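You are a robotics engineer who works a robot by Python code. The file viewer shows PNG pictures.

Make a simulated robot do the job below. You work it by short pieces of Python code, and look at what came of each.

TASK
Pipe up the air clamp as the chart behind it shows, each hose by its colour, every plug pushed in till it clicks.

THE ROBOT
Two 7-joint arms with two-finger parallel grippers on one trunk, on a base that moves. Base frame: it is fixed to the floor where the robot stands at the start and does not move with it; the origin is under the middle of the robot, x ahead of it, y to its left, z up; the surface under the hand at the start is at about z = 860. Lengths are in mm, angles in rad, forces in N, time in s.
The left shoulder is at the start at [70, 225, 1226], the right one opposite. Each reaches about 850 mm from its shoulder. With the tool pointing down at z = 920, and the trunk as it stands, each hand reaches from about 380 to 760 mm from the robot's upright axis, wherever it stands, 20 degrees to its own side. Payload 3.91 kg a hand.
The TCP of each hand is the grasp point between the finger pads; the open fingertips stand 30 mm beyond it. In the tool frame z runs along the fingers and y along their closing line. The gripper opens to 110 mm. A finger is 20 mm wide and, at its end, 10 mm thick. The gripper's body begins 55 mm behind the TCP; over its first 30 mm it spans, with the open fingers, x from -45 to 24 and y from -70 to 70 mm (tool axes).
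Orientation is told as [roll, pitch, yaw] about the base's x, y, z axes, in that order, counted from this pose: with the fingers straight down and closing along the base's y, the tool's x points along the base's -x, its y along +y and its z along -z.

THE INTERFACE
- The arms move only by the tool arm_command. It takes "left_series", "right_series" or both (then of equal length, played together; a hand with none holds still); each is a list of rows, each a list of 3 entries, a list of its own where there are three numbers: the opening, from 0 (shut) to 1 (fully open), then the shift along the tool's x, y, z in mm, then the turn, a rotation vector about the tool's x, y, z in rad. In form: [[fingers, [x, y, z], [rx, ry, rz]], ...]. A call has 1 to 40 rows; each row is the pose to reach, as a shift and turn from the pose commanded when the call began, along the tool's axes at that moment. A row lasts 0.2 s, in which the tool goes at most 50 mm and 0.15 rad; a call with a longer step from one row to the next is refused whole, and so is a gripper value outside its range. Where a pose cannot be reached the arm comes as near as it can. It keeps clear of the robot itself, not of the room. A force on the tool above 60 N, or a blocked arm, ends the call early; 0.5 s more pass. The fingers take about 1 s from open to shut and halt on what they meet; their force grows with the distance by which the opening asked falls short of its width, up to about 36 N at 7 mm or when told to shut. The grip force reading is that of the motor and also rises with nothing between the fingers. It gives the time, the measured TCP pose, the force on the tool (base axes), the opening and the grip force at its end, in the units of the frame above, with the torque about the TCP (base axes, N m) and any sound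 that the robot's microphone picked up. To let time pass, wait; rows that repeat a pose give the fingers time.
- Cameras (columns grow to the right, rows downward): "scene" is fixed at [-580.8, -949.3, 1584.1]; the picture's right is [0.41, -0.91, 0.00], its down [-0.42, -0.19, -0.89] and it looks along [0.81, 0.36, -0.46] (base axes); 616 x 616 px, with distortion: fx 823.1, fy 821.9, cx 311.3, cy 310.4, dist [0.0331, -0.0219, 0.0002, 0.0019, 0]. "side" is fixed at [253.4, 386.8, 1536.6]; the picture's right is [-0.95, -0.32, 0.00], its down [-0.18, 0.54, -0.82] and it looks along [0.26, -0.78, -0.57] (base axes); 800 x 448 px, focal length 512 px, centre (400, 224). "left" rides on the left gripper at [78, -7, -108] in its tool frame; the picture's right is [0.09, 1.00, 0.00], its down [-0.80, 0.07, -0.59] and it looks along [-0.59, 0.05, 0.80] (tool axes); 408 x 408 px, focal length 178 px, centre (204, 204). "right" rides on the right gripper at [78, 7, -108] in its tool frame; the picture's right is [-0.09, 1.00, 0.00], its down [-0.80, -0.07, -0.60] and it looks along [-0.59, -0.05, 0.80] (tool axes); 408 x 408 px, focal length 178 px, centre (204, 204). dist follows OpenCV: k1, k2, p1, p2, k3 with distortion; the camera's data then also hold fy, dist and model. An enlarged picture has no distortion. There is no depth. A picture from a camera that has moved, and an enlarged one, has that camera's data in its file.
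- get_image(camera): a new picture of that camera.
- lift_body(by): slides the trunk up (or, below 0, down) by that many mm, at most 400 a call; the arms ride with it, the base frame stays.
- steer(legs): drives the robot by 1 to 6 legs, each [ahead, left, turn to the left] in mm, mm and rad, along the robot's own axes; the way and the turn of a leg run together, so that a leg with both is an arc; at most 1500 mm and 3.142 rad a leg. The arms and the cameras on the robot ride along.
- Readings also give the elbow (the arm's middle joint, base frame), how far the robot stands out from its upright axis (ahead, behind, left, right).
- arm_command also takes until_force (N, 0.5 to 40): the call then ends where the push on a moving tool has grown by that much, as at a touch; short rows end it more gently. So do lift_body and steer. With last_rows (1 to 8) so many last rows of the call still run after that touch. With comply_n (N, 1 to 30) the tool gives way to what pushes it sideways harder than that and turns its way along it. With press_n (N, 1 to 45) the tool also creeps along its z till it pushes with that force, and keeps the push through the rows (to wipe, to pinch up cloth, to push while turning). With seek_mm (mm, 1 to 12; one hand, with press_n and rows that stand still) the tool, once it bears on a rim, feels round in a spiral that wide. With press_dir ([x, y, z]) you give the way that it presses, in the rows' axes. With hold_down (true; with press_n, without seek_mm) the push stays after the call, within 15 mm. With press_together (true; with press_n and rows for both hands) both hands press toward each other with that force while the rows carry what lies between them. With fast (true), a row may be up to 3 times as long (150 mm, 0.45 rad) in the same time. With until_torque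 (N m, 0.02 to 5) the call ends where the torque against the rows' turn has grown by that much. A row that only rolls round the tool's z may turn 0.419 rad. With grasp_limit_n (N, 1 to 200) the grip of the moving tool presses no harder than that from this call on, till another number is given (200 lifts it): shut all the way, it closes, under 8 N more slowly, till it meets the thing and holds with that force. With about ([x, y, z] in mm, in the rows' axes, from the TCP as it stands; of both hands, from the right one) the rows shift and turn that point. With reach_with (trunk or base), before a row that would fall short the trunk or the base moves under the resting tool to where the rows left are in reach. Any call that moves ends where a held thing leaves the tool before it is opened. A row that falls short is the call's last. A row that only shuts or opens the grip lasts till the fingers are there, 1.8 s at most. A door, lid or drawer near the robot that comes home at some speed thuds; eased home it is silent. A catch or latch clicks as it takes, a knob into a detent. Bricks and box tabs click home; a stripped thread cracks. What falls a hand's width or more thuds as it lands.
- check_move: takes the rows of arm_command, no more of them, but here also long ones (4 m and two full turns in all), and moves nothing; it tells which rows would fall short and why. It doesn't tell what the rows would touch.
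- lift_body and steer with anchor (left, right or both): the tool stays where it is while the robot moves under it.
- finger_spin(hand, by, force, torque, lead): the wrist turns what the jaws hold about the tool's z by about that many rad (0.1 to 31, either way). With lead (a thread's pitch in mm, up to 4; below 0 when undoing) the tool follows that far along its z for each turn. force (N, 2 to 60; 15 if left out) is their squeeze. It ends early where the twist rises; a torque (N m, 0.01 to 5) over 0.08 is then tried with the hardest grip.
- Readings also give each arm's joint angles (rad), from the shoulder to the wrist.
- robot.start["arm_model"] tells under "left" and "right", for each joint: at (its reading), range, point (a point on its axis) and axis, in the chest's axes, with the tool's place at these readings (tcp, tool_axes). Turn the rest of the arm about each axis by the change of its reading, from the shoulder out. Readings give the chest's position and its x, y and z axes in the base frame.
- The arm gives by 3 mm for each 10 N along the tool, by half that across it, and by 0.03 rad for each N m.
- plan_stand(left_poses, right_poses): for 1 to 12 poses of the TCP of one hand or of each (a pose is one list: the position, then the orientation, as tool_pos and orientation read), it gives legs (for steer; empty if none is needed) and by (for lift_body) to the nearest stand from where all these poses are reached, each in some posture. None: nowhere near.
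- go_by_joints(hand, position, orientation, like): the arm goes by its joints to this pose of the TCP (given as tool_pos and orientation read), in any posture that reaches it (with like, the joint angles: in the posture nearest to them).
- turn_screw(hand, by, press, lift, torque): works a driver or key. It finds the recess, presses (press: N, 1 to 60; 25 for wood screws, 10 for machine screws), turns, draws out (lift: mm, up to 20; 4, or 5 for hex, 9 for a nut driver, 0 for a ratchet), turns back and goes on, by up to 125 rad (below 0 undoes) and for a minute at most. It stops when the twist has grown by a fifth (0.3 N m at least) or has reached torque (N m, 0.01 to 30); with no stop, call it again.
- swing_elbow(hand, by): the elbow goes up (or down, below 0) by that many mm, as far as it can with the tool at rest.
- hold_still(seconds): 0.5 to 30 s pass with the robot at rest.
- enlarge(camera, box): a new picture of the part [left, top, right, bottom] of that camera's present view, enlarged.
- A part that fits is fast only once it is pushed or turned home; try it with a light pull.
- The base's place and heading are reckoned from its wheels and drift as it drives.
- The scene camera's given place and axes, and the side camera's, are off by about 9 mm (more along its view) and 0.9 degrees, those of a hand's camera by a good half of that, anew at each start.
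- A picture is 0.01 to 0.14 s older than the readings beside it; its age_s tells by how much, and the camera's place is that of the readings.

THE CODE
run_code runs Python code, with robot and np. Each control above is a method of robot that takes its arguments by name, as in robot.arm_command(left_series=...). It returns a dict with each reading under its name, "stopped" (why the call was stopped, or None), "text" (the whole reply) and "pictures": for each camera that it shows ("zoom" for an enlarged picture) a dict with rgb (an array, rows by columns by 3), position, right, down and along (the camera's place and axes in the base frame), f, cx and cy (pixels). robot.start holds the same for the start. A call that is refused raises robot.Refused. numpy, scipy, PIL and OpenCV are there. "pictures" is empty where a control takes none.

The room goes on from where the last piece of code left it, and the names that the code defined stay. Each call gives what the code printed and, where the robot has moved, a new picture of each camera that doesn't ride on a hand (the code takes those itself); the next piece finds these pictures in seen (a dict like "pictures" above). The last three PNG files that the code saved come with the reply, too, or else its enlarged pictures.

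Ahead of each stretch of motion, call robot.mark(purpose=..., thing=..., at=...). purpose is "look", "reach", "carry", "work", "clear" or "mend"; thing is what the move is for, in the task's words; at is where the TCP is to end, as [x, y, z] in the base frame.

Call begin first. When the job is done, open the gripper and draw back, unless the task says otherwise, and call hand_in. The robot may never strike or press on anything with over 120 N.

Request:
begin()

```text
The code runs in /workdir/runs/start0.
time: 0.0
left_tool_pos: [306.4, -26.8, 1215.6]
left_orientation: [0.002, -0.001, -0.001]
left_contact_force: [-0.5, -0.2, -0.6]
left_ft_torque: [0.01, 0.02, -0.01]
left_grip_width: 110.3
left_gripper_force: 0.0
left_joint angles: [2.875, 0.199, -1.96, 1.986, -0.792, 1.108, -2.712]
left_elbow: [157.6, 265.7, 1511.4]
right_tool_pos: [334.2, -388.8, 1186.8]
right_orientation: [0.001, 0.001, 0.0]
right_contact_force: [-0.2, 0.3, -0.1]
right_ft_torque: [-0.02, 0.01, 0.0]
right_grip_width: 109.7
right_gripper_force: 0.1
right_joint angles: [0.251, 2.344, 0.073, 2.084, -1.463, 0.826, 2.058]
right_elbow: [39.0, -439.0, 1433.7]
trunk travel left (down, up): [-721.0, 219.0]
robot x, y, heading: [0.9, -0.3, 0.006]
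stands out: [383.0, 265.0, 333.0, 520.0]
chest position: [2.8, -2.0, 1225.3]
chest axes: [[1.0, 0.0, -0.0023], [0.0, 1.0, 0.0016], [0.0023, -0.0016, 1.0]]
at 0 s; pictures: scene, side
```

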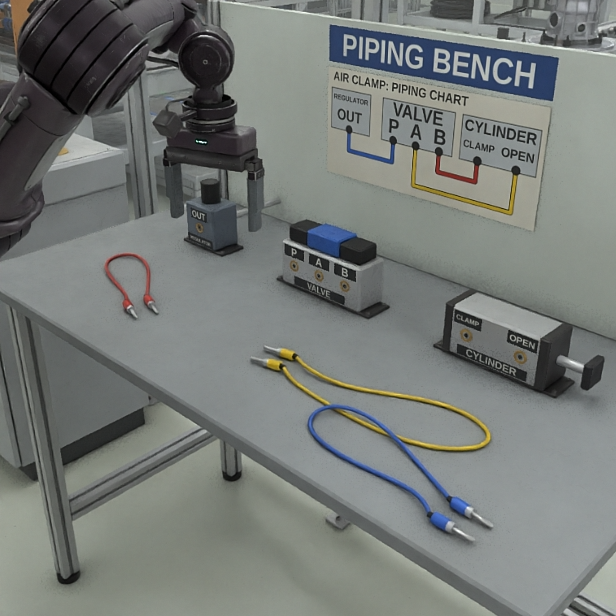

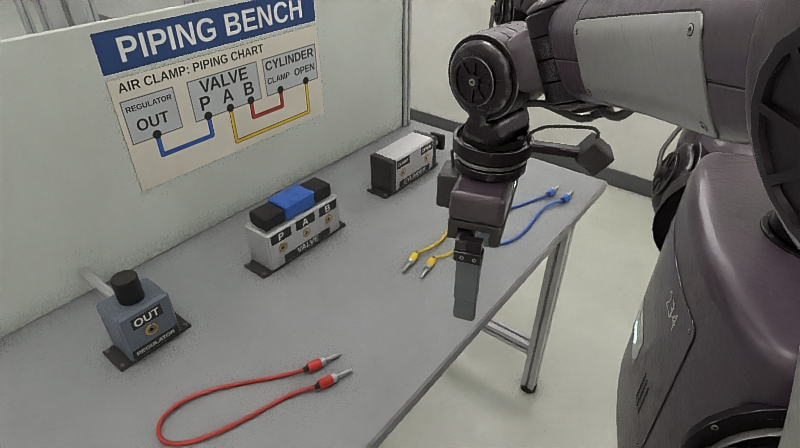

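```python
print(robot.start.keys())
print(robot.start['arm_model'])
for k,v in robot.start['pictures'].items():
    print(k,{a:b for a,b in v.items() if a!='rgb'})
r1=robot.enlarge(camera='scene',box=[320,50,570,250])
r2=robot.enlarge(camera='scene',box=[270,210,400,330])
r3=robot.enlarge(camera='scene',box=[425,275,615,410])
print({a:b for a,b in r1['pictures']['zoom'].items() if a!='rgb'}, r1['pictures']['zoom']['rgb'].shape)
```

```text
dict_keys(['stopped', 'text', 'time', 'left_tool_pos', 'left_orientation', 'left_contact_force', 'left_ft_torque', 'left_grip_width', 'left_gripper_force', 'left_joint angles', 'left_elbow', 'right_tool_pos', 'right_orientation', 'right_contact_force', 'right_ft_torque', 'right_grip_width', 'right_gripper_force', 'right_joint angles', 'right_elbow', 'trunk travel left (down, up)', 'robot x, y, heading', 'stands out', 'chest position', 'chest axes', 'pictures', 'arm_model'])
{'left': {'at': [2.87438, 0.19844, -1.9607, 1.98618, -0.79255, 1.10863, -2.71224], 'range': [[-1.15192, 2.96706], [-0.40143, 2.56563], [-2.56563, 2.56563], [0.03491, 2.51327], [-1.46608, 1.46608], [-2.00713, 2.00713], [-3.00197, 3.00197]], 'point': [[67.2, 157.0, 0.1], [67.2, 227.0, 0.0], [90.3, 244.9, 85.1], [152.5, 268.5, 285.3], [239.1, 5.5, 214.8], [300.3, -22.5, 181.7], [300.5, -22.6, 126.7]], 'axis': [[0.0, -1.0, 0.0016], [-0.9651, 0.0004, 0.2618], [-0.2566, -0.1987, -0.9459], [0.8731, 0.3721, -0.3151], [-0.4021, 0.184, -0.8969], [0.4165, 0.9091, -0.0002], [-0.0037, 0.002, 1.0]], 'slides': [False, False, False, False, False, False, False], 'tcp': [301.0, -22.9, -8.3], 'tool_axes': [[-1.0, 0.0002, -0.0037], [0.0002, 1.0, -0.002], [0.0037, -0.002, -1.0]]}, 'right': {'at': [0.25045, 2.34468, 0.0733, 2.08322, -1.46259, 0.82624, 2.05757], 'range': [[-1.15192, 2.96706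], [-0.40143, 2.56563], [-2.56563, 2.56563], [0.03491, 2.51327], [-1.46608, 1.46608], [-2.00713, 2.00713], [-3.00197, 3.00197]], 'point': [[67.2, -153.0, 0.6], [67.2, -223.0, 0.7], [51.4, -287.3, 61.7], [33.8, -436.2, 210.1], [301.1, -335.5, 204.6], [327.1, -384.4, 154.0], [327.3, -384.5, 99.0]], 'axis': [[0.0, -1.0, 0.0016], [-0.9682, -0.0004, -0.2501], [-0.1748, -0.7141, 0.6778], [-0.2493, 0.6981, 0.6712], [0.3147, -0.5971, 0.7379], [0.8836, 0.4682, 0.0021], [0.0036, -0.0023, -1.0]], 'slides': [False, False, False, False, False, False, False], 'tcp': [327.8, -384.8, -36.0], 'tool_axes': [[-1.0, -0.0005, -0.0036], [-0.0005, 1.0, -0.0023], [0.0036, -0.0023, -1.0]]}}
scene {'position': array([-580.8, -949.3, 1584.1]), 'right': array([ 0.4069, -0.9135,  0.    ]), 'down': array([-0.4157, -0.1851, -0.8905]), 'along': array([ 0.8134,  0.3623, -0.4551]), 'f': 823.1, 'cx': 311.3, 'cy': 310.4, 'fy': 821.9, 'dist': array([ 0.0331, -0.0219,  0.0002,  0.0019,  0.    ]), 'model': 'radial', 'age_s': 0.108}
right {'position': array([ 256.4, -382.7, 1293.9]), 'right': array([0.0867, 0.9963, 0.0011]), 'down': array([ 0.8015, -0.0704,  0.5938]), 'along': array([ 0.5916, -0.0507, -0.8046]), 'f': 177.5, 'cx': 204.0, 'cy': 204.0, 'age_s': 0.045}
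left {'position': array([ 226.9,  -33.7, 1324.3]), 'right': array([-8.87e-02,  9.96e-01,  9.00e-04]), 'down': array([0.8016, 0.071 , 0.5936]), 'along': array([ 0.5912,  0.0533, -0.8047]), 'f': 177.5, 'cx': 204.0, 'cy': 204.0, 'age_s': 0.04}
side {'position': array([ 253.4,  386.8, 1536.6]), 'right': array([-0.9472, -0.3206,  0.    ]), 'down': array([-0.1842,  0.5444, -0.8183]), 'along': array([ 0.2623, -0.7751, -0.5748]), 'f': 511.9, 'cx': 400.0, 'cy': 224.0, 'age_s': 0.079}
{'position': array([-580.8, -949.3, 1584.1]), 'right': array([ 0.4069, -0.9135,  0.    ]), 'down': array([-0.4157, -0.1851, -0.8905]), 'along': array([ 0.8134,  0.3623, -0.4551]), 'f': 2036.8, 'cx': -21.2, 'cy': 704.2, 'age_s': 0.108} (616, 616, 3)
at 0 s; pictures: 002_zoom.png, 003_zoom.png, 004_zoom.png
```

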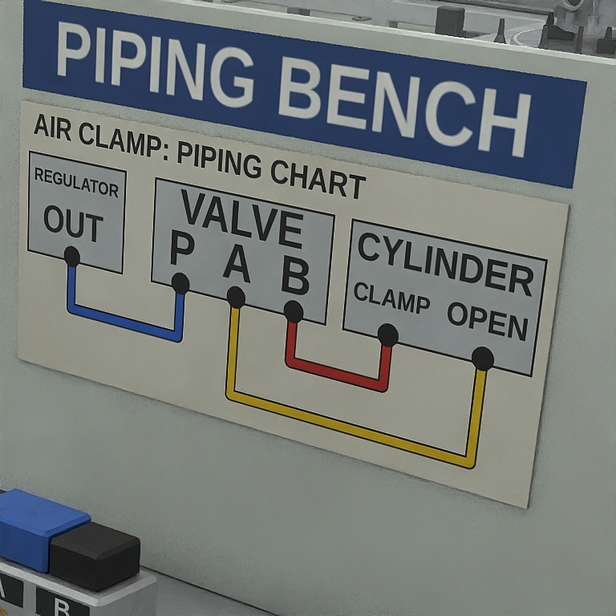

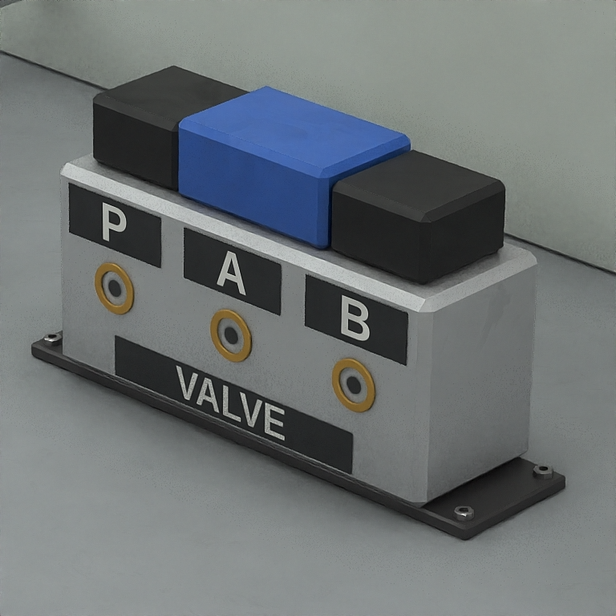

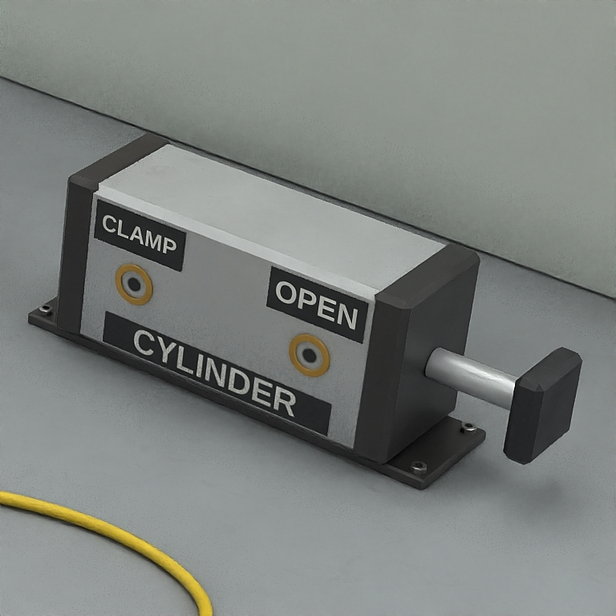

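```python
Z={}
Z['sc_valve']=r2['pictures']['zoom'];Z['sc_cyl']=r3['pictures']['zoom']
def zoom(name,cam,box):
    Z[name]=robot.enlarge(camera=cam,box=box)['pictures']['zoom']
    return Z[name]
zoom('sd_valve','side',[240,175,350,285])
zoom('sd_cyl','side',[360,120,450,210])
zoom('sd_reg','side',[90,265,200,375])
print(Z['sd_reg']['rgb'].shape)
```

```text
(448, 800, 3)
at 0 s; pictures: 005_zoom.png, 006_zoom.png, 007_zoom.png
```

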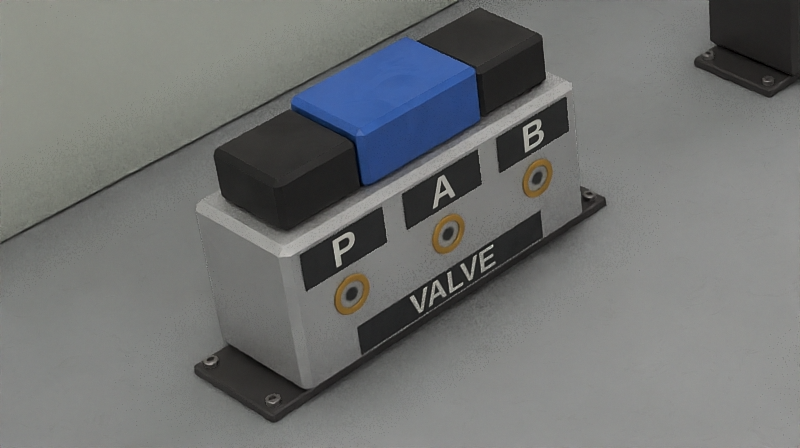

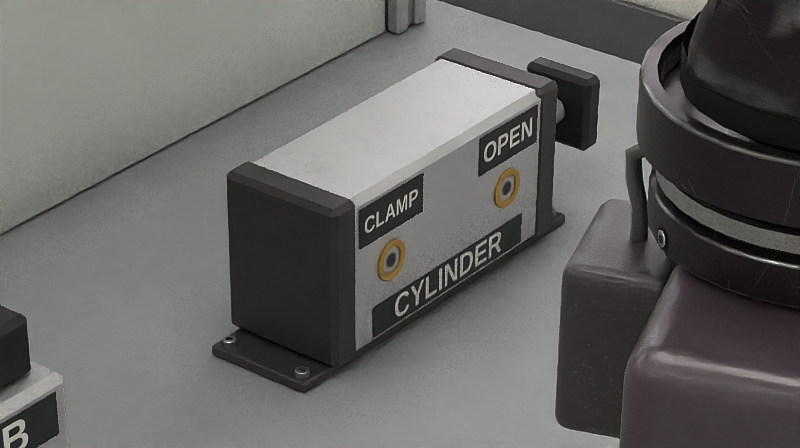

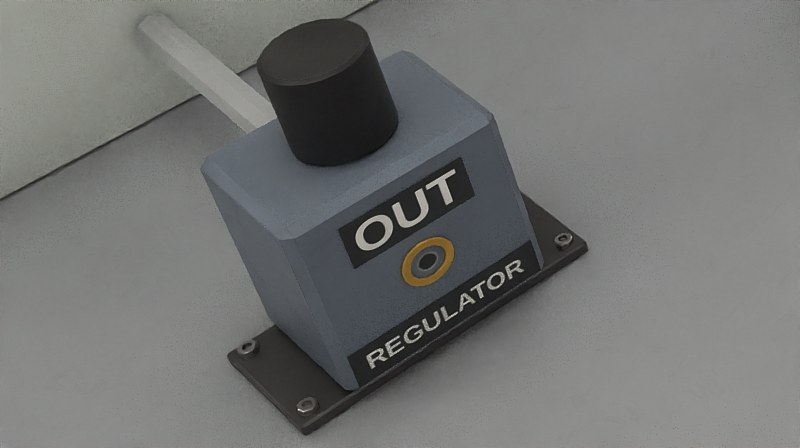

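```python
zoom('sc_reg','scene',[165,165,265,265])
zoom('sc_red','scene',[85,240,185,340])
zoom('sc_yel','scene',[230,315,330,415])
```

```text
at 0 s; pictures: 008_zoom.png, 009_zoom.png, 010_zoom.png
```

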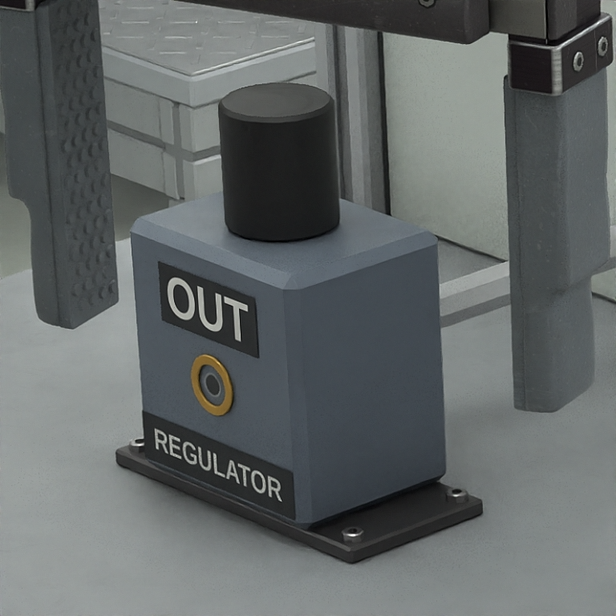

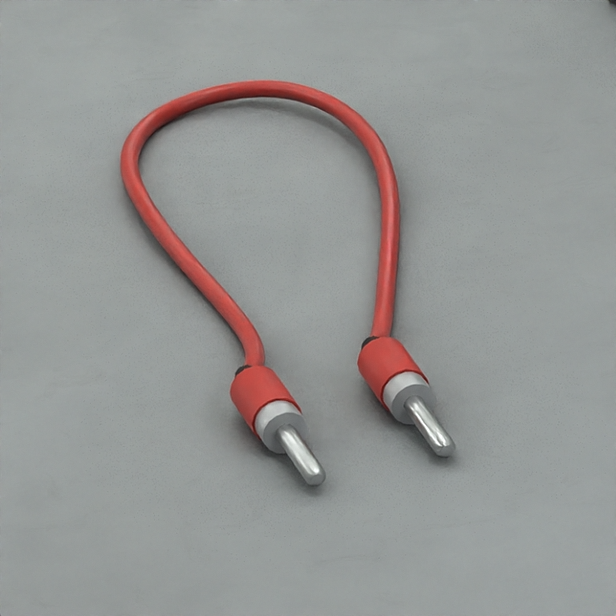

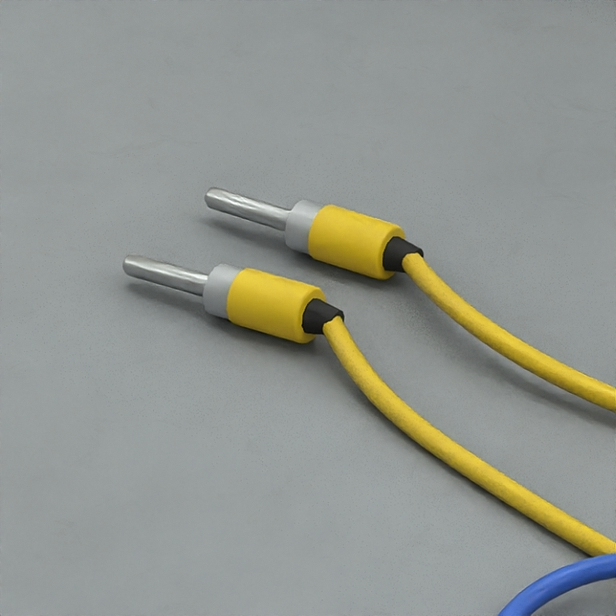

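```python
zoom('sd_red','side',[285,330,375,420])
zoom('sd_yel','side',[385,220,465,300])
zoom('sd_blu','side',[510,160,590,240])
```

```text
at 0 s; pictures: 011_zoom.png, 012_zoom.png, 013_zoom.png
```

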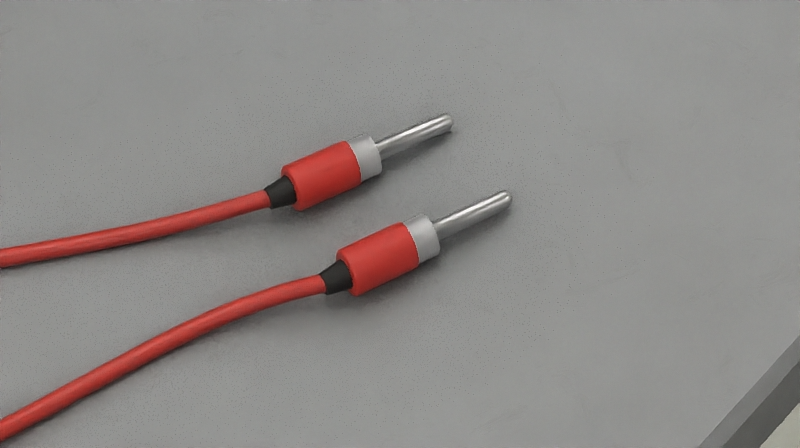

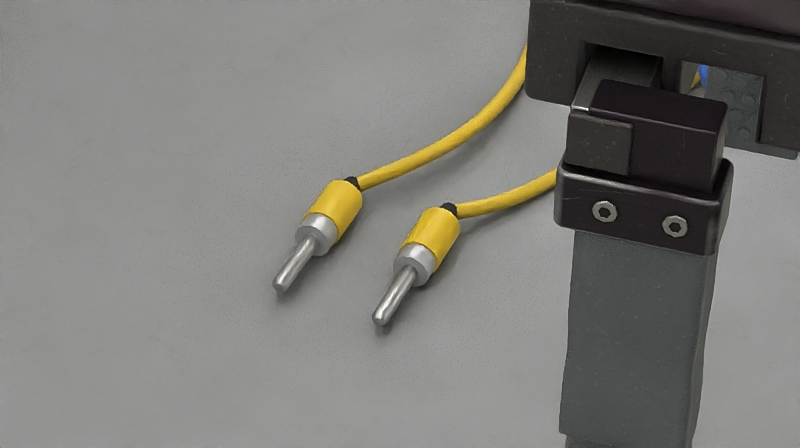

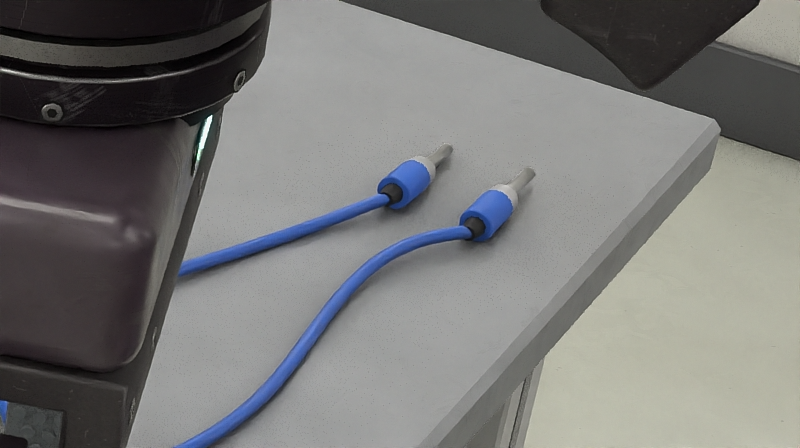

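```python
from PIL import Image
zoom('sc_blu','scene',[410,470,510,570])
Image.fromarray(Z['sc_blu']['rgb']).save('a.png')
for h in ['left','right']:
    p=zoom(h+'0',h,[0,0,408,408])
    print(p['rgb'].shape)
    Image.fromarray(p['rgb']).resize((816,816),Image.LANCZOS).save(h+'.png')
```

```text
(408, 408, 3)
(408, 408, 3)
at 0 s; pictures: a.png, left.png, right.png
```

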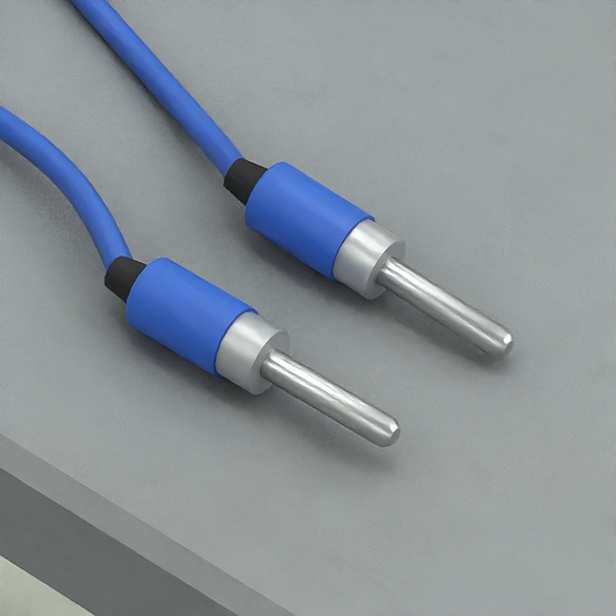

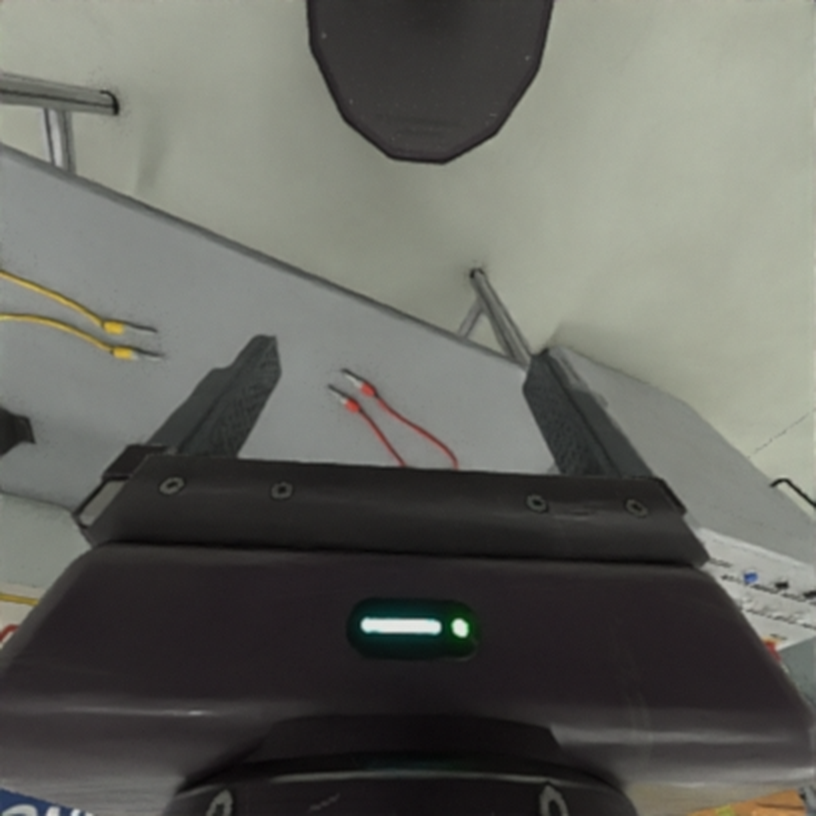

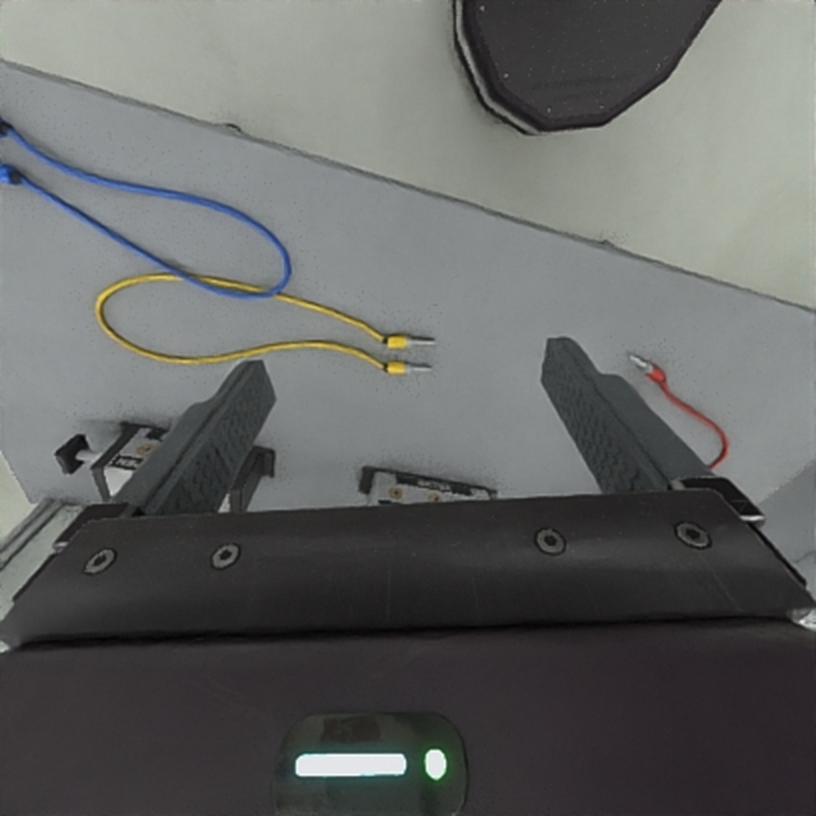

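```python
for k in Z: print(k,{a:b for a,b in Z[k].items() if a in('f','cx','cy')})
def ray(p,uv):
    d=np.array(p['along'])+np.array(p['right'])*(uv[0]-p['cx'])/p['f']+np.array(p['down'])*(uv[1]-p['cy'])/p.get('fy',p['f'])
    return np.array(p['position'],float),d/np.linalg.norm(d)
def tri(obs):
    A=np.zeros((3,3));b=np.zeros(3);R=[]
    for p,uv in obs:
        o,d=ray(p,uv);M=np.eye(3)-np.outer(d,d);A+=M;b+=M@o;R.append((o,M))
    x=np.linalg.solve(A,b)
    return x,[round(float(np.linalg.norm(M@(x-o))),1) for o,M in R]
def onz(p,uv,z):
    o,d=ray(p,uv);return o+d*(z-o[2])/d[2]
def proj(p,X):
    v=np.array(X)-p['position'];z=v@p['along']
    return np.array([p['cx']+p['f']*(v@p['right'])/z,p['cy']+p.get('fy',p['f'])*(v@p['down'])/z])
np.set_printoptions(precision=3,suppress=True)
OBS={
'OUT':[('sc_reg',(212,384)),('sd_reg',(427.5,261.5))],
'P':[('sc_valve',(114.5,288)),('sd_valve',(351.5,294))],
'A':[('sc_valve',(231,335)),('sd_valve',(448.5,233.5))],
'B':[('sc_valve',(353.5,385)),('sd_valve',(537.5,177.5))],
'CLAMP':[('sc_cyl',(134,284)),('sd_cyl',(391,260))],
'OPEN':[('sc_cyl',(309,355)),('sd_cyl',(506.5,187.5))],
'red1tip':[('sc_red',(446,449)),('sd_red',(451,121))],
'red2tip':[('sc_red',(316,478)),('sd_red',(510,197))],
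'yel1tip':[('sc_yel',(208,196)),('sd_yel',(279,287))],
'yel2tip':[('sc_yel',(126,263)),('sd_yel',(379,320))],
'blu1tip':[('sc_blu',(508,345)),('sd_blu',(449,148))],
'blu2tip':[('sc_blu',(394,435)),('sd_blu',(531,171))],
'yel1back':[('sc_yel',(412,260)),('sd_yel',(354,183))],
'yel2back':[('sc_yel',(332,321)),('sd_yel',(450,209))],
'blu1back':[('sc_blu',(232,174)),('sd_blu',(387,198))],
'blu2back':[('sc_blu',(114,271)),('sd_blu',(469,232))],
'v_s1':[('sc_valve',(53,338)),('sd_valve',(273,399))],
'v_s2':[('sc_valve',(463.5,511)),('sd_valve',(590,194))],
'r_s1':[('sc_reg',(138,442)),('sd_reg',(307,404))],
'r_s2':[('sc_reg',(352.5,532)),('sd_reg',(564,238))],
'c_s1':[('sc_cyl',(46,308)),('sd_cyl',(302,371))],
}
for k,o in OBS.items():
    print(k,*tri([(Z[a],uv) for a,uv in o]))
```

```text
sc_valve {'f': 3903.2, 'cx': 195.8, 'cy': 499.7}
sc_cyl {'f': 2691.2, 'cx': -371.0, 'cy': 203.0}
sd_valve {'f': 2084.9, 'cx': 827.6, 'cy': 199.6}
sd_cyl {'f': 2548.2, 'cx': 375.1, 'cy': 517.7}
sd_reg {'f': 2084.9, 'cx': 1438.5, 'cy': -167.0}
sc_reg {'f': 5068.1, 'cx': 900.9, 'cy': 895.7}
sc_red {'f': 5064.0, 'cx': 1392.2, 'cy': 433.7}
sc_yel {'f': 5068.1, 'cx': 500.7, 'cy': -28.6}
sd_red {'f': 2548.2, 'cx': 748.4, 'cy': -527.6}
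sd_yel {'f': 2866.8, 'cx': 260.0, 'cy': 22.4}
sd_blu {'f': 2866.8, 'cx': -440.0, 'cy': 358.4}
sc_blu {'f': 5084.6, 'cx': -606.1, 'cy': -983.5}
left0 {'f': 177.5, 'cx': 204.0, 'cy': 204.0}
right0 {'f': 177.5, 'cx': 204.0, 'cy': 204.0}
OUT [835.957 -44.776 923.023] [14.3, 14.3]
P [ 744.558 -314.352  918.064] [13.9, 13.9]
A [ 723.137 -376.244  917.287] [13.8, 13.8]
B [ 701.963 -438.139  916.338] [13.6, 13.6]
CLAMP [ 615.088 -691.08   912.558] [13.5, 13.5]
OPEN [ 581.942 -786.773  911.409] [13.2, 13.2]
red1tip [ 539.11  -128.829  875.857] [11.5, 11.5]
red2tip [ 507.012 -104.507  876.994] [10.7, 10.7]
yel1tip [ 507.175 -367.078  874.087] [11.7, 11.7]
yel2tip [ 467.952 -361.947  872.841] [11.1, 11.1]
blu1tip [ 236.549 -827.     862.929] [10.8, 10.8]
blu2tip [ 199.604 -812.633  865.311] [10.2, 10.2]
yel1back [ 499.399 -433.976  873.462] [11.5, 11.5]
yel2back [ 460.358 -428.51   874.612] [11.1, 11.1]
blu1back [ 259.149 -762.604  868.684] [10.3, 10.3]
blu2back [ 222.402 -747.964  866.679] [10.0, 10.0]
v_s1 [ 770.781 -272.426  876.803] [13.8, 13.8]
v_s2 [ 696.458 -487.538  873.907] [13.4, 13.4]
r_s1 [864.502   6.339 882.917] [13.8, 13.8]
r_s2 [ 827.671 -103.679  880.603] [13.8, 13.8]
c_s1 [ 644.984 -638.868  871.313] [13.6, 13.6]
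at 0 s; pictures: none, as the robot has not moved
```

```python
import os,glob
S0=robot.start
zoom('sc_grip','scene',[150,115,275,240])
zoom('sd_grip','side',[410,215,530,335])
zoom('r_yel','right',[170,145,240,215])
```

```text
at 0 s; pictures: 017_zoom.png, 018_zoom.png, 019_zoom.png
```

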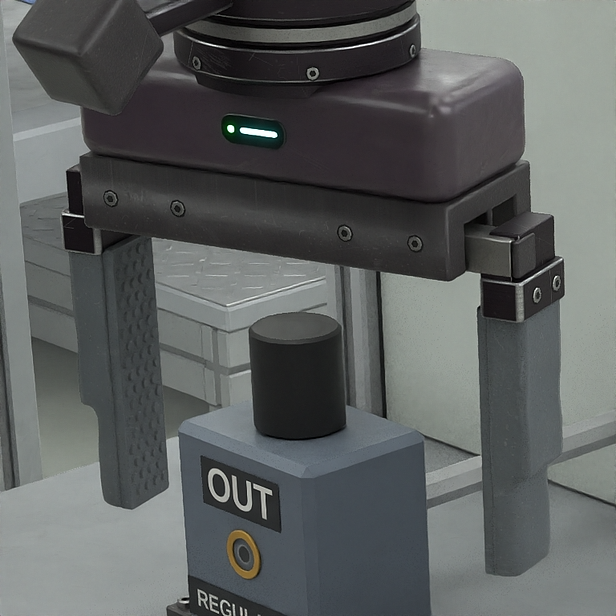

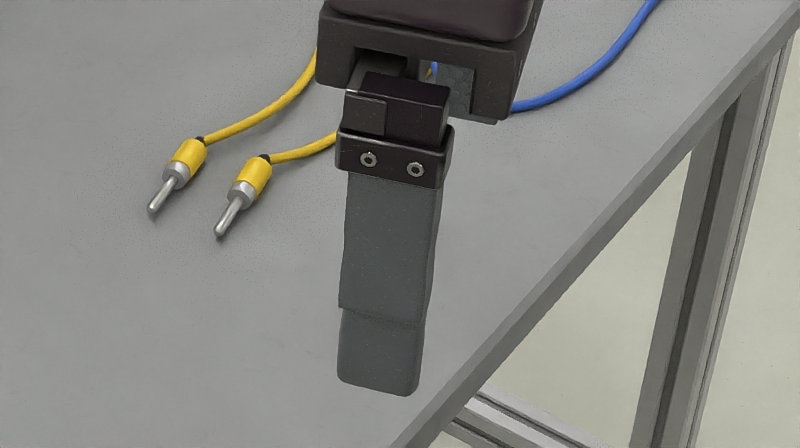

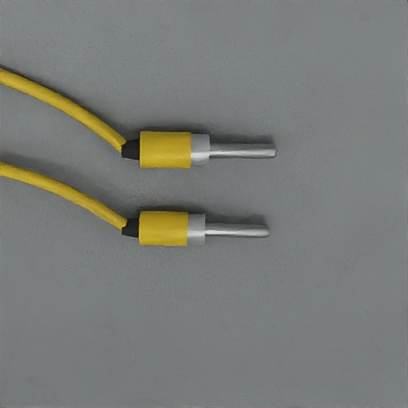

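```python
def sheet(names,fn,scale=1):
    ims=[Z[n]['rgb'] for n in names]
    H=max(i.shape[0] for i in ims)
    im=np.hstack([np.pad(i,((0,H-i.shape[0]),(0,0),(0,0))) for i in ims])
    im=Image.fromarray(im)
    if scale!=1: im=im.resize((int(im.width*scale),int(im.height*scale)),Image.LANCZOS)
    im.save(fn)
zoom('r_f1','right',[80,165,160,245]);zoom('r_f2','right',[260,155,340,235])
zoom('l_f1','left',[85,155,165,235]);zoom('l_f2','left',[245,160,325,240])
zoom('l_red','left',[145,160,215,230]);zoom('l_yel','left',[30,135,100,205])
sheet(['r_f1','r_f2'],'a.png');sheet(['l_f1','l_f2'],'b.png');sheet(['l_red','l_yel'],'c.png')
```

```text
at 0 s; pictures: a.png, b.png, c.png
```

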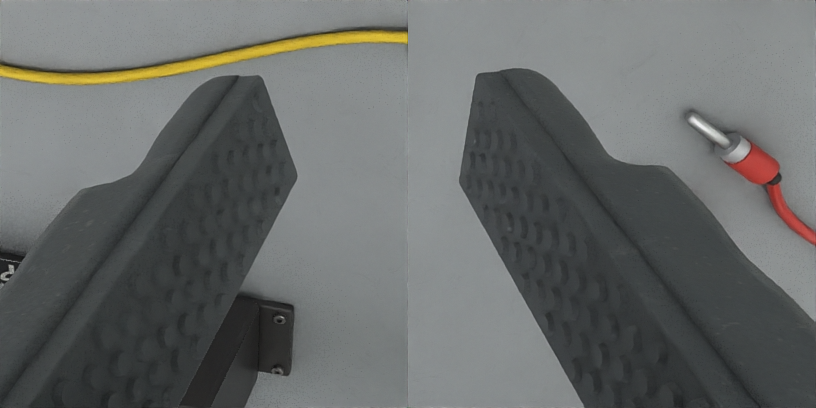

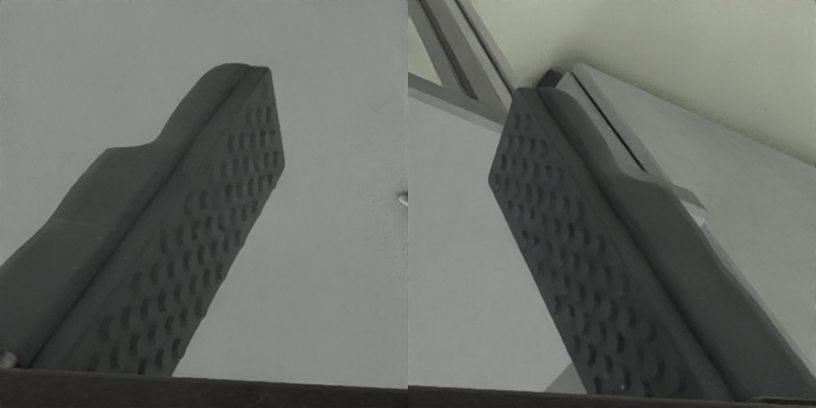

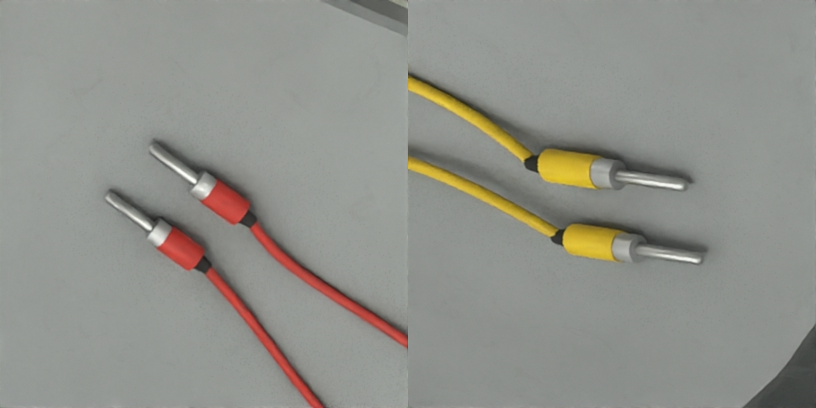

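```python
zoom('r_val','right',[175,205,255,285]);zoom('r_cyl','right',[45,190,145,290])
sheet(['r_val','r_cyl'],'a.png')
zoom('sc_tab','scene',[0,150,616,616]);Image.fromarray(Z['sc_tab']['rgb']).save('b.png')
zoom('sc_hose','scene',[230,300,510,580]);Image.fromarray(Z['sc_hose']['rgb']).save('c.png')
```

```text
at 0 s; pictures: a.png, b.png, c.png
```

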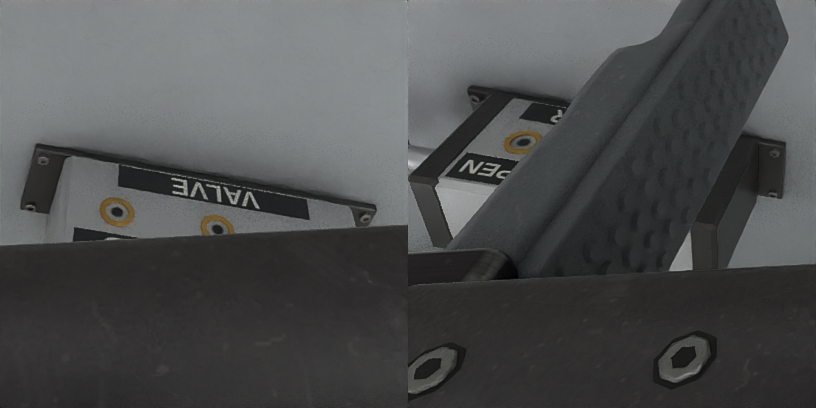

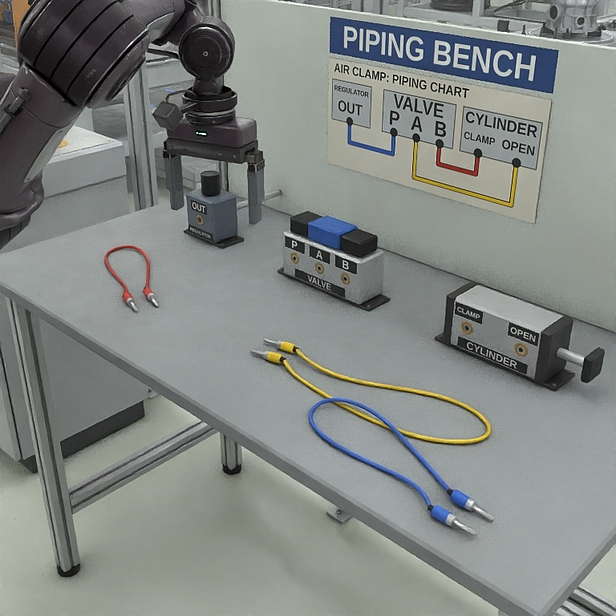

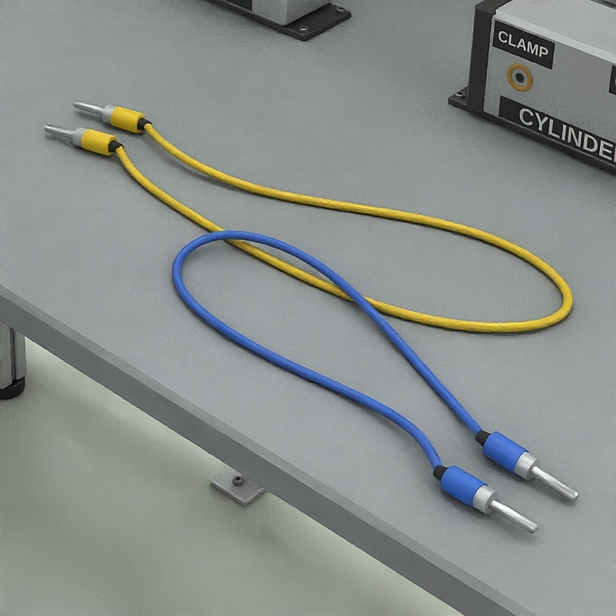

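```python
from scipy.spatial.transform import Rotation as Rot
from scipy.optimize import least_squares
R0=np.diag([-1.,1,-1])
def Rof(o): return Rot.from_euler('xyz',o).as_matrix()@R0
def oof(R): return Rot.from_matrix(R@R0.T).as_euler('xyz')
def tool(r,h): return np.array(r[h+'_tool_pos'],float),Rof(r[h+'_orientation']),r[h+'_grip_width']
def camof(n):
    return {'sc':'scene','sd':'side','r':'right','l':'left','right0':'right','left0':'left'}[n.split('_')[0]]
CAMS=['scene','side','left','right']
CORR={c:np.zeros(6) for c in CAMS}
def cp(n,corr=None):
    p=Z[n];c=(corr or CORR)[camof(n)]
    M=np.array([p['right'],p['down'],p['along']]).T
    u,_,vt=np.linalg.svd(M);M=u@vt
    M2=M@Rot.from_rotvec(c[3:]).as_matrix()
    q=dict(p);q['position']=p['position']+M@c[:3];q['right'],q['down'],q['along']=M2.T
    return q
OBS['yel2tip']+=[('r_yel',(275,151)),('l_yel',(279,184))]
OBS['yel1tip']+=[('r_yel',(269,230)),('l_yel',(294,258))]
OBS['yel2back']+=[('r_yel',(122,148)),('l_yel',(118,162))]
OBS['yel1back']+=[('r_yel',(123,227)),('l_yel',(145,236))]
OBS['red2tip']+=[('l_red',(152,146)),('r_f2',(280,115))]
OBS['red1tip']+=[('l_red',(108,194))]
OBS['red1back']=[('l_red',(208,269)),('sd_red',(268,198))]
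OBS['red2back']=[('l_red',(253,222)),('sd_red',(323,283))]
OBS['B']+=[('r_val',(117,212))];OBS['A']+=[('r_val',(217,229))];OBS['OPEN']+=[('r_cyl',(115,142))]
OBS['v_s1']+=[('r_val',(367,218))];OBS['v_s2']+=[('r_val',(42,161))];OBS['c_s1']+=[('r_cyl',(367,154))]
OBS['c_s3']=[('r_cyl',(365,194)),('sd_cyl',(229,339))]
OBS['v_s4']=[('r_val',(30,208)),('sc_valve',(543,469))]
# tool features: (pic, reading, hand, kind, sx, sy, uv, sigma_px)
TOBS=[]
for k,sy,uv in [('s2',1,(110,198)),('s1',1,(178,208)),('s1',-1,(345,233)),('s2',-1,(416,243))]: TOBS.append(('sc_grip',S0,'right',k,1,sy,uv,1.5))
for k,sy,uv in [('s2',-1,(100,562)),('s1',-1,(226,556)),('s1',1,(551,541)),('s2',1,(693,534))]: TOBS.append(('right0',S0,'right',k,1,sy,np.array(uv)/2,1.5))
for k,sy,uv in [('s2',-1,(172,485)),('s1',-1,(281,490)),('s1',1,(537,503)),('s2',1,(635,508))]: TOBS.append(('left0',S0,'left',k,1,sy,np.array(uv)/2,1.5))
for n,h,sx,sy,uv in [('r_f1','right',1,-1,(259,76)),('r_f1','right',-1,-1,(297,178)),('r_f2','right',1,1,(69,74)),('r_f2','right',-1,1,(51,181)),
  ('l_f1','left',1,-1,(269,67)),('l_f1','left',-1,-1,(285,168)),('l_f2','left',1,1,(108,89)),('l_f2','left',-1,1,(81,181)),
  ('sc_grip','right',1,1,(133,509)),('sc_grip','right',-1,1,(169,488)),('sc_grip','right',1,-1,(486,573))]:
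    TOBS.append((n,S0,h,'tip',sx,sy,uv,4))
for n,h,sx,sy,uv in [('sc_grip','right',1,-1,(537,295)),('sc_grip','right',-1,-1,(557,283)),('sd_grip','left',-1,1,(368,160)),('sd_grip','left',1,1,(415,170))]:
    TOBS.append((n,S0,h,'fb',sx,sy,uv,2))
G=np.array([20,29,53,-64, 9, 17,-42,6.,0])
def tpt(g,k,sx,sy,w):
    if k=='s1': return np.array([g[0],sy*g[1],g[3]])
    if k=='s2': return np.array([g[0],sy*g[2],g[3]])
    if k=='tip': return np.array([sx*g[4],sy*(w/2+g[8]),30])
    if k=='fb': return np.array([sx*g[7],sy*(w/2+g[5]),g[6]])
PORTS=['OUT','P','A','B','CLAMP','OPEN']
W={}
EXTRA=[]
def BA(verbose=True):
    global G
    names=list(OBS)
    x0=np.concatenate([np.concatenate([CORR[c] for c in CAMS]),G]+[W[k] if k in W else tri([(cp(a),uv) for a,uv in OBS[k]])[0] for k in names])
    pics=set(a for o in OBS.values() for a,_ in o)|set(t[0] for t in TOBS)
    tl=[tool(t[1],t[2]) for t in TOBS]
    def res(x,lab=False):
        corr={c:x[6*i:6*i+6] for i,c in enumerate(CAMS)};g=x[24:33];X=dict(zip(names,x[33:].reshape(-1,3)))
        P={n:cp(n,corr) for n in pics};r=[];L=[]
        for k in names:
            for a,uv in OBS[k]:
                s=2.5 if ('tip' in k or 'back' in k) else 1.2
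                if camof(a) in('left','right'):
                    d=np.linalg.norm(X[k]-P[a]['position']);s=np.hypot(s,P[a]['f']*np.hypot(0.3/d,0.001))
                e=(proj(P[a],X[k])-uv);r.append(e/s);L.append((k,a,e,s))
        for t,(p,R,w) in zip(TOBS,tl):
            e=proj(P[t[0]],p+R@tpt(g,t[3],t[4],t[5],w))-t[6];r.append(e/t[7]);L.append((t[3],t[0],e,t[7]))
        for c in CAMS:
            s=1 if c in('scene','side') else .6
            r.append(corr[c]/np.array([7*s,7*s,14*s,.012*s,.012*s,.012*s]))
        z=np.array([X[k][2] for k in PORTS[1:]]);r.append((z-z.mean())/0.4)
        z=np.array([X[k][2] for k in names if '_s' in k]);r.append((z-z.mean())/0.5)
        r.append(np.array([g[8]/0.5]))
        for k,p,s in EXTRA: r.append((X[k]-p)/s)
        if lab: return L
        return np.concatenate(r)
    s=least_squares(res,x0,loss='soft_l1',x_scale='jac');x=s.x
    for i,c in enumerate(CAMS): CORR[c]=x[6*i:6*i+6]
    G=x[24:33];W.update(dict(zip(names,x[33:].reshape(-1,3))))
    sd=np.sqrt(np.diag(np.linalg.inv(s.jac.T@s.jac)))
    if verbose:
        print('cost',s.cost);print(CORR);print(G)
        for i,k in enumerate(names): print(k,W[k].round(1),sd[33+3*i:36+3*i].round(1))
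        for k,a,e,sg in res(x,True):
            if np.abs(e).max()>2*sg: print('res',k,a,e.round(1))
for h in ['left','right']:
    p,R,w=tool(S0,h);c=Z[h+'0'];print(R.T@(c['position']-p),R.T@c['right'],R.T@c['along'])
BA()
```

```text
[  79.384   -6.762 -108.793] [0.09  0.996 0.001] [-0.59   0.052  0.805]
[  77.907    6.207 -107.016] [-0.087  0.996 -0.   ] [-0.592 -0.052  0.804]
cost 11.959876445319354
{'scene': array([-4.253,  6.106, 17.916, -0.009, -0.004, -0.006]), 'side': array([ 1.892, -1.97 , -7.215,  0.003, -0.003, -0.005]), 'left': array([ 1.303,  1.445, -1.293,  0.001, -0.002,  0.01 ]), 'right': array([ 1.897, -2.859, 11.887,  0.005,  0.003, -0.006])}
[ 23.282  25.384  46.264 -64.224   9.659  16.893 -48.711   5.559   1.042]
OUT [835.3 -42.1 908.9] [3.9 2.3 2.5]
P [ 741.1 -312.3  908.9] [3.  1.6 2.4]
A [ 719.4 -374.1  908.9] [2.8 1.6 2.3]
B [ 698.  -435.6  909. ] [2.6 1.7 2.3]
CLAMP [ 610.6 -686.6  908.9] [2.3 2.5 2.4]
OPEN [ 577.5 -781.3  908.9] [2.3 3.  2.4]
red1tip [ 535.3 -131.   863.6] [2.1 1.5 2.1]
red2tip [ 503.3 -107.2  864.2] [2.  1.5 2. ]
yel1tip [ 502.3 -368.1  866.6] [1.8 1.2 2.1]
yel2tip [ 463.  -363.6  865.4] [1.7 1.1 2. ]
blu1tip [ 231.9 -824.2  864.6] [2.4 2.8 2.3]
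blu2tip [ 194.8 -810.3  867.1] [2.4 2.7 2.3]
yel1back [ 494.3 -434.7  867.3] [1.9 1.3 2.1]
yel2back [ 454.9 -430.   868.7] [1.7 1.2 2.1]
blu1back [ 254.  -760.7  869. ] [2.2 2.5 2.2]
blu2back [ 217.1 -746.7  867.3] [2.3 2.4 2.2]
v_s1 [ 767.6 -270.4  866.9] [3.2 1.7 2.6]
v_s2 [ 692.3 -485.1  867.2] [2.7 1.8 2.6]
r_s1 [864.8   9.4 867.3] [4.3 2.6 2.7]
r_s2 [ 826.4 -101.4  867.2] [3.8 2.1 2.6]
c_s1 [ 640.5 -635.   867. ] [2.5 2.4 2.6]
red1back [575.9 -77.2 869.3] [3. 2. 4.]
red2back [544.  -53.5 868.2] [2.8 1.9 4. ]
c_s3 [ 686.1 -650.9  867.2] [2.8 2.7 2.7]
v_s4 [ 738.6 -500.8  867.2] [3.3 2.  2.7]
at 0 s; pictures: none, as the robot has not moved
```

```python
YAW=-np.arctan2(*(W['OUT']-W['OPEN'])[:2]);print(YAW,np.degrees(YAW))
N=np.array([np.cos(YAW),np.sin(YAW),0]);T=np.array([-np.sin(YAW),np.cos(YAW),0]);UP=np.array([0,0,1.])
def nt(p): return np.array([p@N,p@T,p[2]]).round(1)
def fnt(n,t,z): return n*N+t*T+z*UP
for k in W: print(k,nt(W[k]))
def path(n,pts,z=864):
    P=np.array([onz(cp(n),u,z) for u in pts]);print('len',np.linalg.norm(np.diff(P,axis=0),axis=1).sum());print([tuple(nt(p)[:2].round()) for p in P]);return P
yb=path('sc_hose',[(148,126),(175,153),(235,183),(310,201),(400,216),(480,234),(540,265),(568,297),(550,320),(480,327),(400,311),(320,284),(230,240),(160,196),(120,150)])
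bb=path('sc_hose',[(478,432),(420,367),(360,300),(300,255),(240,235),(195,243),(177,275),(200,313),(260,352),(340,389),(400,418),(425,445),(438,467)])
rb=path('sc_red',[(380,335),(391,220),(375,145),(320,100),(255,87),(180,105),(130,155),(150,215),(215,295),(255,360)])
print('front');path('sc_tab',[(0,281),(200,414),(480,600)],859)
print('left');path('sc_tab',[(0,255),(160,205)],859)
print('back');path('sc_tab',[(380,253),(610,339)],859)
print('right');path('sd_blu',[(716,120),(345,0),(420,445)],859)
for k,o in {'valve top front':[('sc_valve',(427,297)),('sd_valve',(568,80))],'valve blue':[('sc_valve',(326,168)),('sd_valve',(472,66))],'knob':[('sc_reg',(277,102)),('sd_reg',(313,50))],'cyl top':[('sc_cyl',(103,186)),('sd_cyl',(349,197))]}.items():
    x,e=tri([(cp(a),u) for a,u in o]);print(k,nt(x),e)
AM=S0['arm_model']
def fk(h,q,full=False):
    m=AM[h];Rr=np.eye(3);t=np.zeros(3);pts=[];ax=[]
    for i in range(7):
        a=np.array(m['axis'][i]);a=a/np.linalg.norm(a);p=np.array(m['point'][i])
        pts.append(Rr@p+t);ax.append(Rr@a)
        Ri=Rot.from_rotvec(a*(q[i]-m['at'][i])).as_matrix()
        t=t+Rr@(p-Ri@p);Rr=Rr@Ri
    P=Rr@np.array(m['tcp'])+t;Rt=Rr@np.array(m['tool_axes']).T
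    return (P,Rt,np.array(pts),np.array(ax)) if full else (P,Rt)
print(robot.plan_stand(right_poses=[[250,-770,892,0,0,-1.9]]))
```

```text
-0.33563608581117194 -19.230531169270886
OUT [802.6 235.4 908.9]
P [802.6 -50.8 908.9]
A [ 802.5 -116.3  908.9]
B [ 802.5 -181.4  909. ]
CLAMP [ 802.7 -447.2  908.9]
OPEN [ 802.6 -547.4  908.9]
red1tip [548.6  52.6 863.6]
red2tip [510.5  64.5 864.2]
yel1tip [ 595.6 -182.1  866.6]
yel2tip [ 556.9 -190.8  865.4]
blu1tip [ 490.4 -701.8  864.6]
blu2tip [ 450.8 -700.9  867.1]
yel1back [ 609.9 -247.6  867.3]
yel2back [ 571.1 -256.1  868.7]
blu1back [ 490.3 -634.6  869. ]
blu2back [ 451.  -633.5  867.3]
v_s1 [813.8  -2.5 866.9]
v_s2 [ 813.4 -230.   867.2]
r_s1 [813.4 293.7 867.3]
r_s2 [813.7 176.4 867.2]
c_s1 [ 813.9 -388.6  867. ]
red1back [569.2 116.8 869.3]
red2back [531.2 128.6 868.2]
c_s3 [ 862.2 -388.6  867.2]
v_s4 [ 862.4 -229.6  867.2]
len 776.0886485149198
[(np.float64(614.0), np.float64(-244.0)), (np.float64(600.0), np.float64(-286.0)), (np.float64(600.0), np.float64(-345.0)), (np.float64(619.0), np.float64(-399.0)), (np.float64(648.0), np.float64(-457.0)), (np.float64(669.0), np.float64(-510.0)), (np.float64(666.0), np.float64(-561.0)), (np.float64(649.0), np.float64(-594.0)), (np.float64(620.0), np.float64(-600.0)), (np.float64(582.0), np.float64(-571.0)), (np.float64(560.0), np.float64(-524.0)), (np.float64(547.0), np.float64(-468.0)), (np.float64(544.0), np.float64(-391.0)), (np.float64(550.0), np.float64(-318.0)), (np.float64(574.0), np.float64(-253.0))]
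len 569.4825815282209
[(np.float64(498.0), np.float64(-629.0)), (np.float64(523.0), np.float64(-568.0)), (np.float64(552.0), np.float64(-498.0)), (np.float64(564.0), np.float64(-437.0)), (np.float64(553.0), np.float64(-392.0)), (np.float64(525.0), np.float64(-376.0)), (np.float64(489.0), np.float64(-393.0)), (np.float64(469.0), np.float64(-433.0)), (np.float64(466.0), np.float64(-487.0)), (np.float64(472.0), np.float64(-546.0)), (np.float64(476.0), np.float64(-589.0)), (np.float64(467.0), np.float64(-614.0)), (np.float64(457.0), np.float64(-631.0))]
len 457.95477072961364
[(np.float64(581.0), np.float64(129.0)), (np.float64(635.0), np.float64(196.0)), (np.float64(667.0), np.float64(248.0)), (np.float64(676.0), np.float64(292.0)), (np.float64(667.0), np.float64(318.0)), (np.float64(640.0), np.float64(323.0)), (np.float64(605.0), np.float64(300.0)), (np.float64(582.0), np.float64(256.0)), (np.float64(562.0), np.float64(190.0)), (np.float64(544.0), np.float64(143.0))]
front
len 1123.8925632105102
[(np.float64(404.0), np.float64(364.0)), (np.float64(388.0), np.float64(-263.0)), (np.float64(376.0), np.float64(-759.0))]
left
len 409.9509152834601
[(np.float64(465.0), np.float64(479.0)), (np.float64(875.0), np.float64(475.0))]
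back
len 514.9608966376386
[(np.float64(1024.0), np.float64(-84.0)), (np.float64(1019.0), np.float64(-600.0))]
right
len 573.8165708073368
[(np.float64(405.0), np.float64(-814.0)), (np.float64(596.0), np.float64(-816.0)), (np.float64(405.0), np.float64(-485.0))]
valve top front [ 806.5 -213.2  954.6] [0.6, 0.6]
valve blue [ 814.1 -154.3  988.1] [0.4, 0.4]
knob [ 838.4  234.9 1003.1] [0.0, 0.0]
cyl top [ 808.1 -420.4  953.3] [0.5, 0.5]
{'stopped': None, 'text': 'legs: [[0.0, -75.0, 0.0]]\nby: 0.0', 'legs': [[0.0, -75.0, 0.0]], 'by': 0.0, 'pictures': {}}
at 0 s; pictures: scene, side
```

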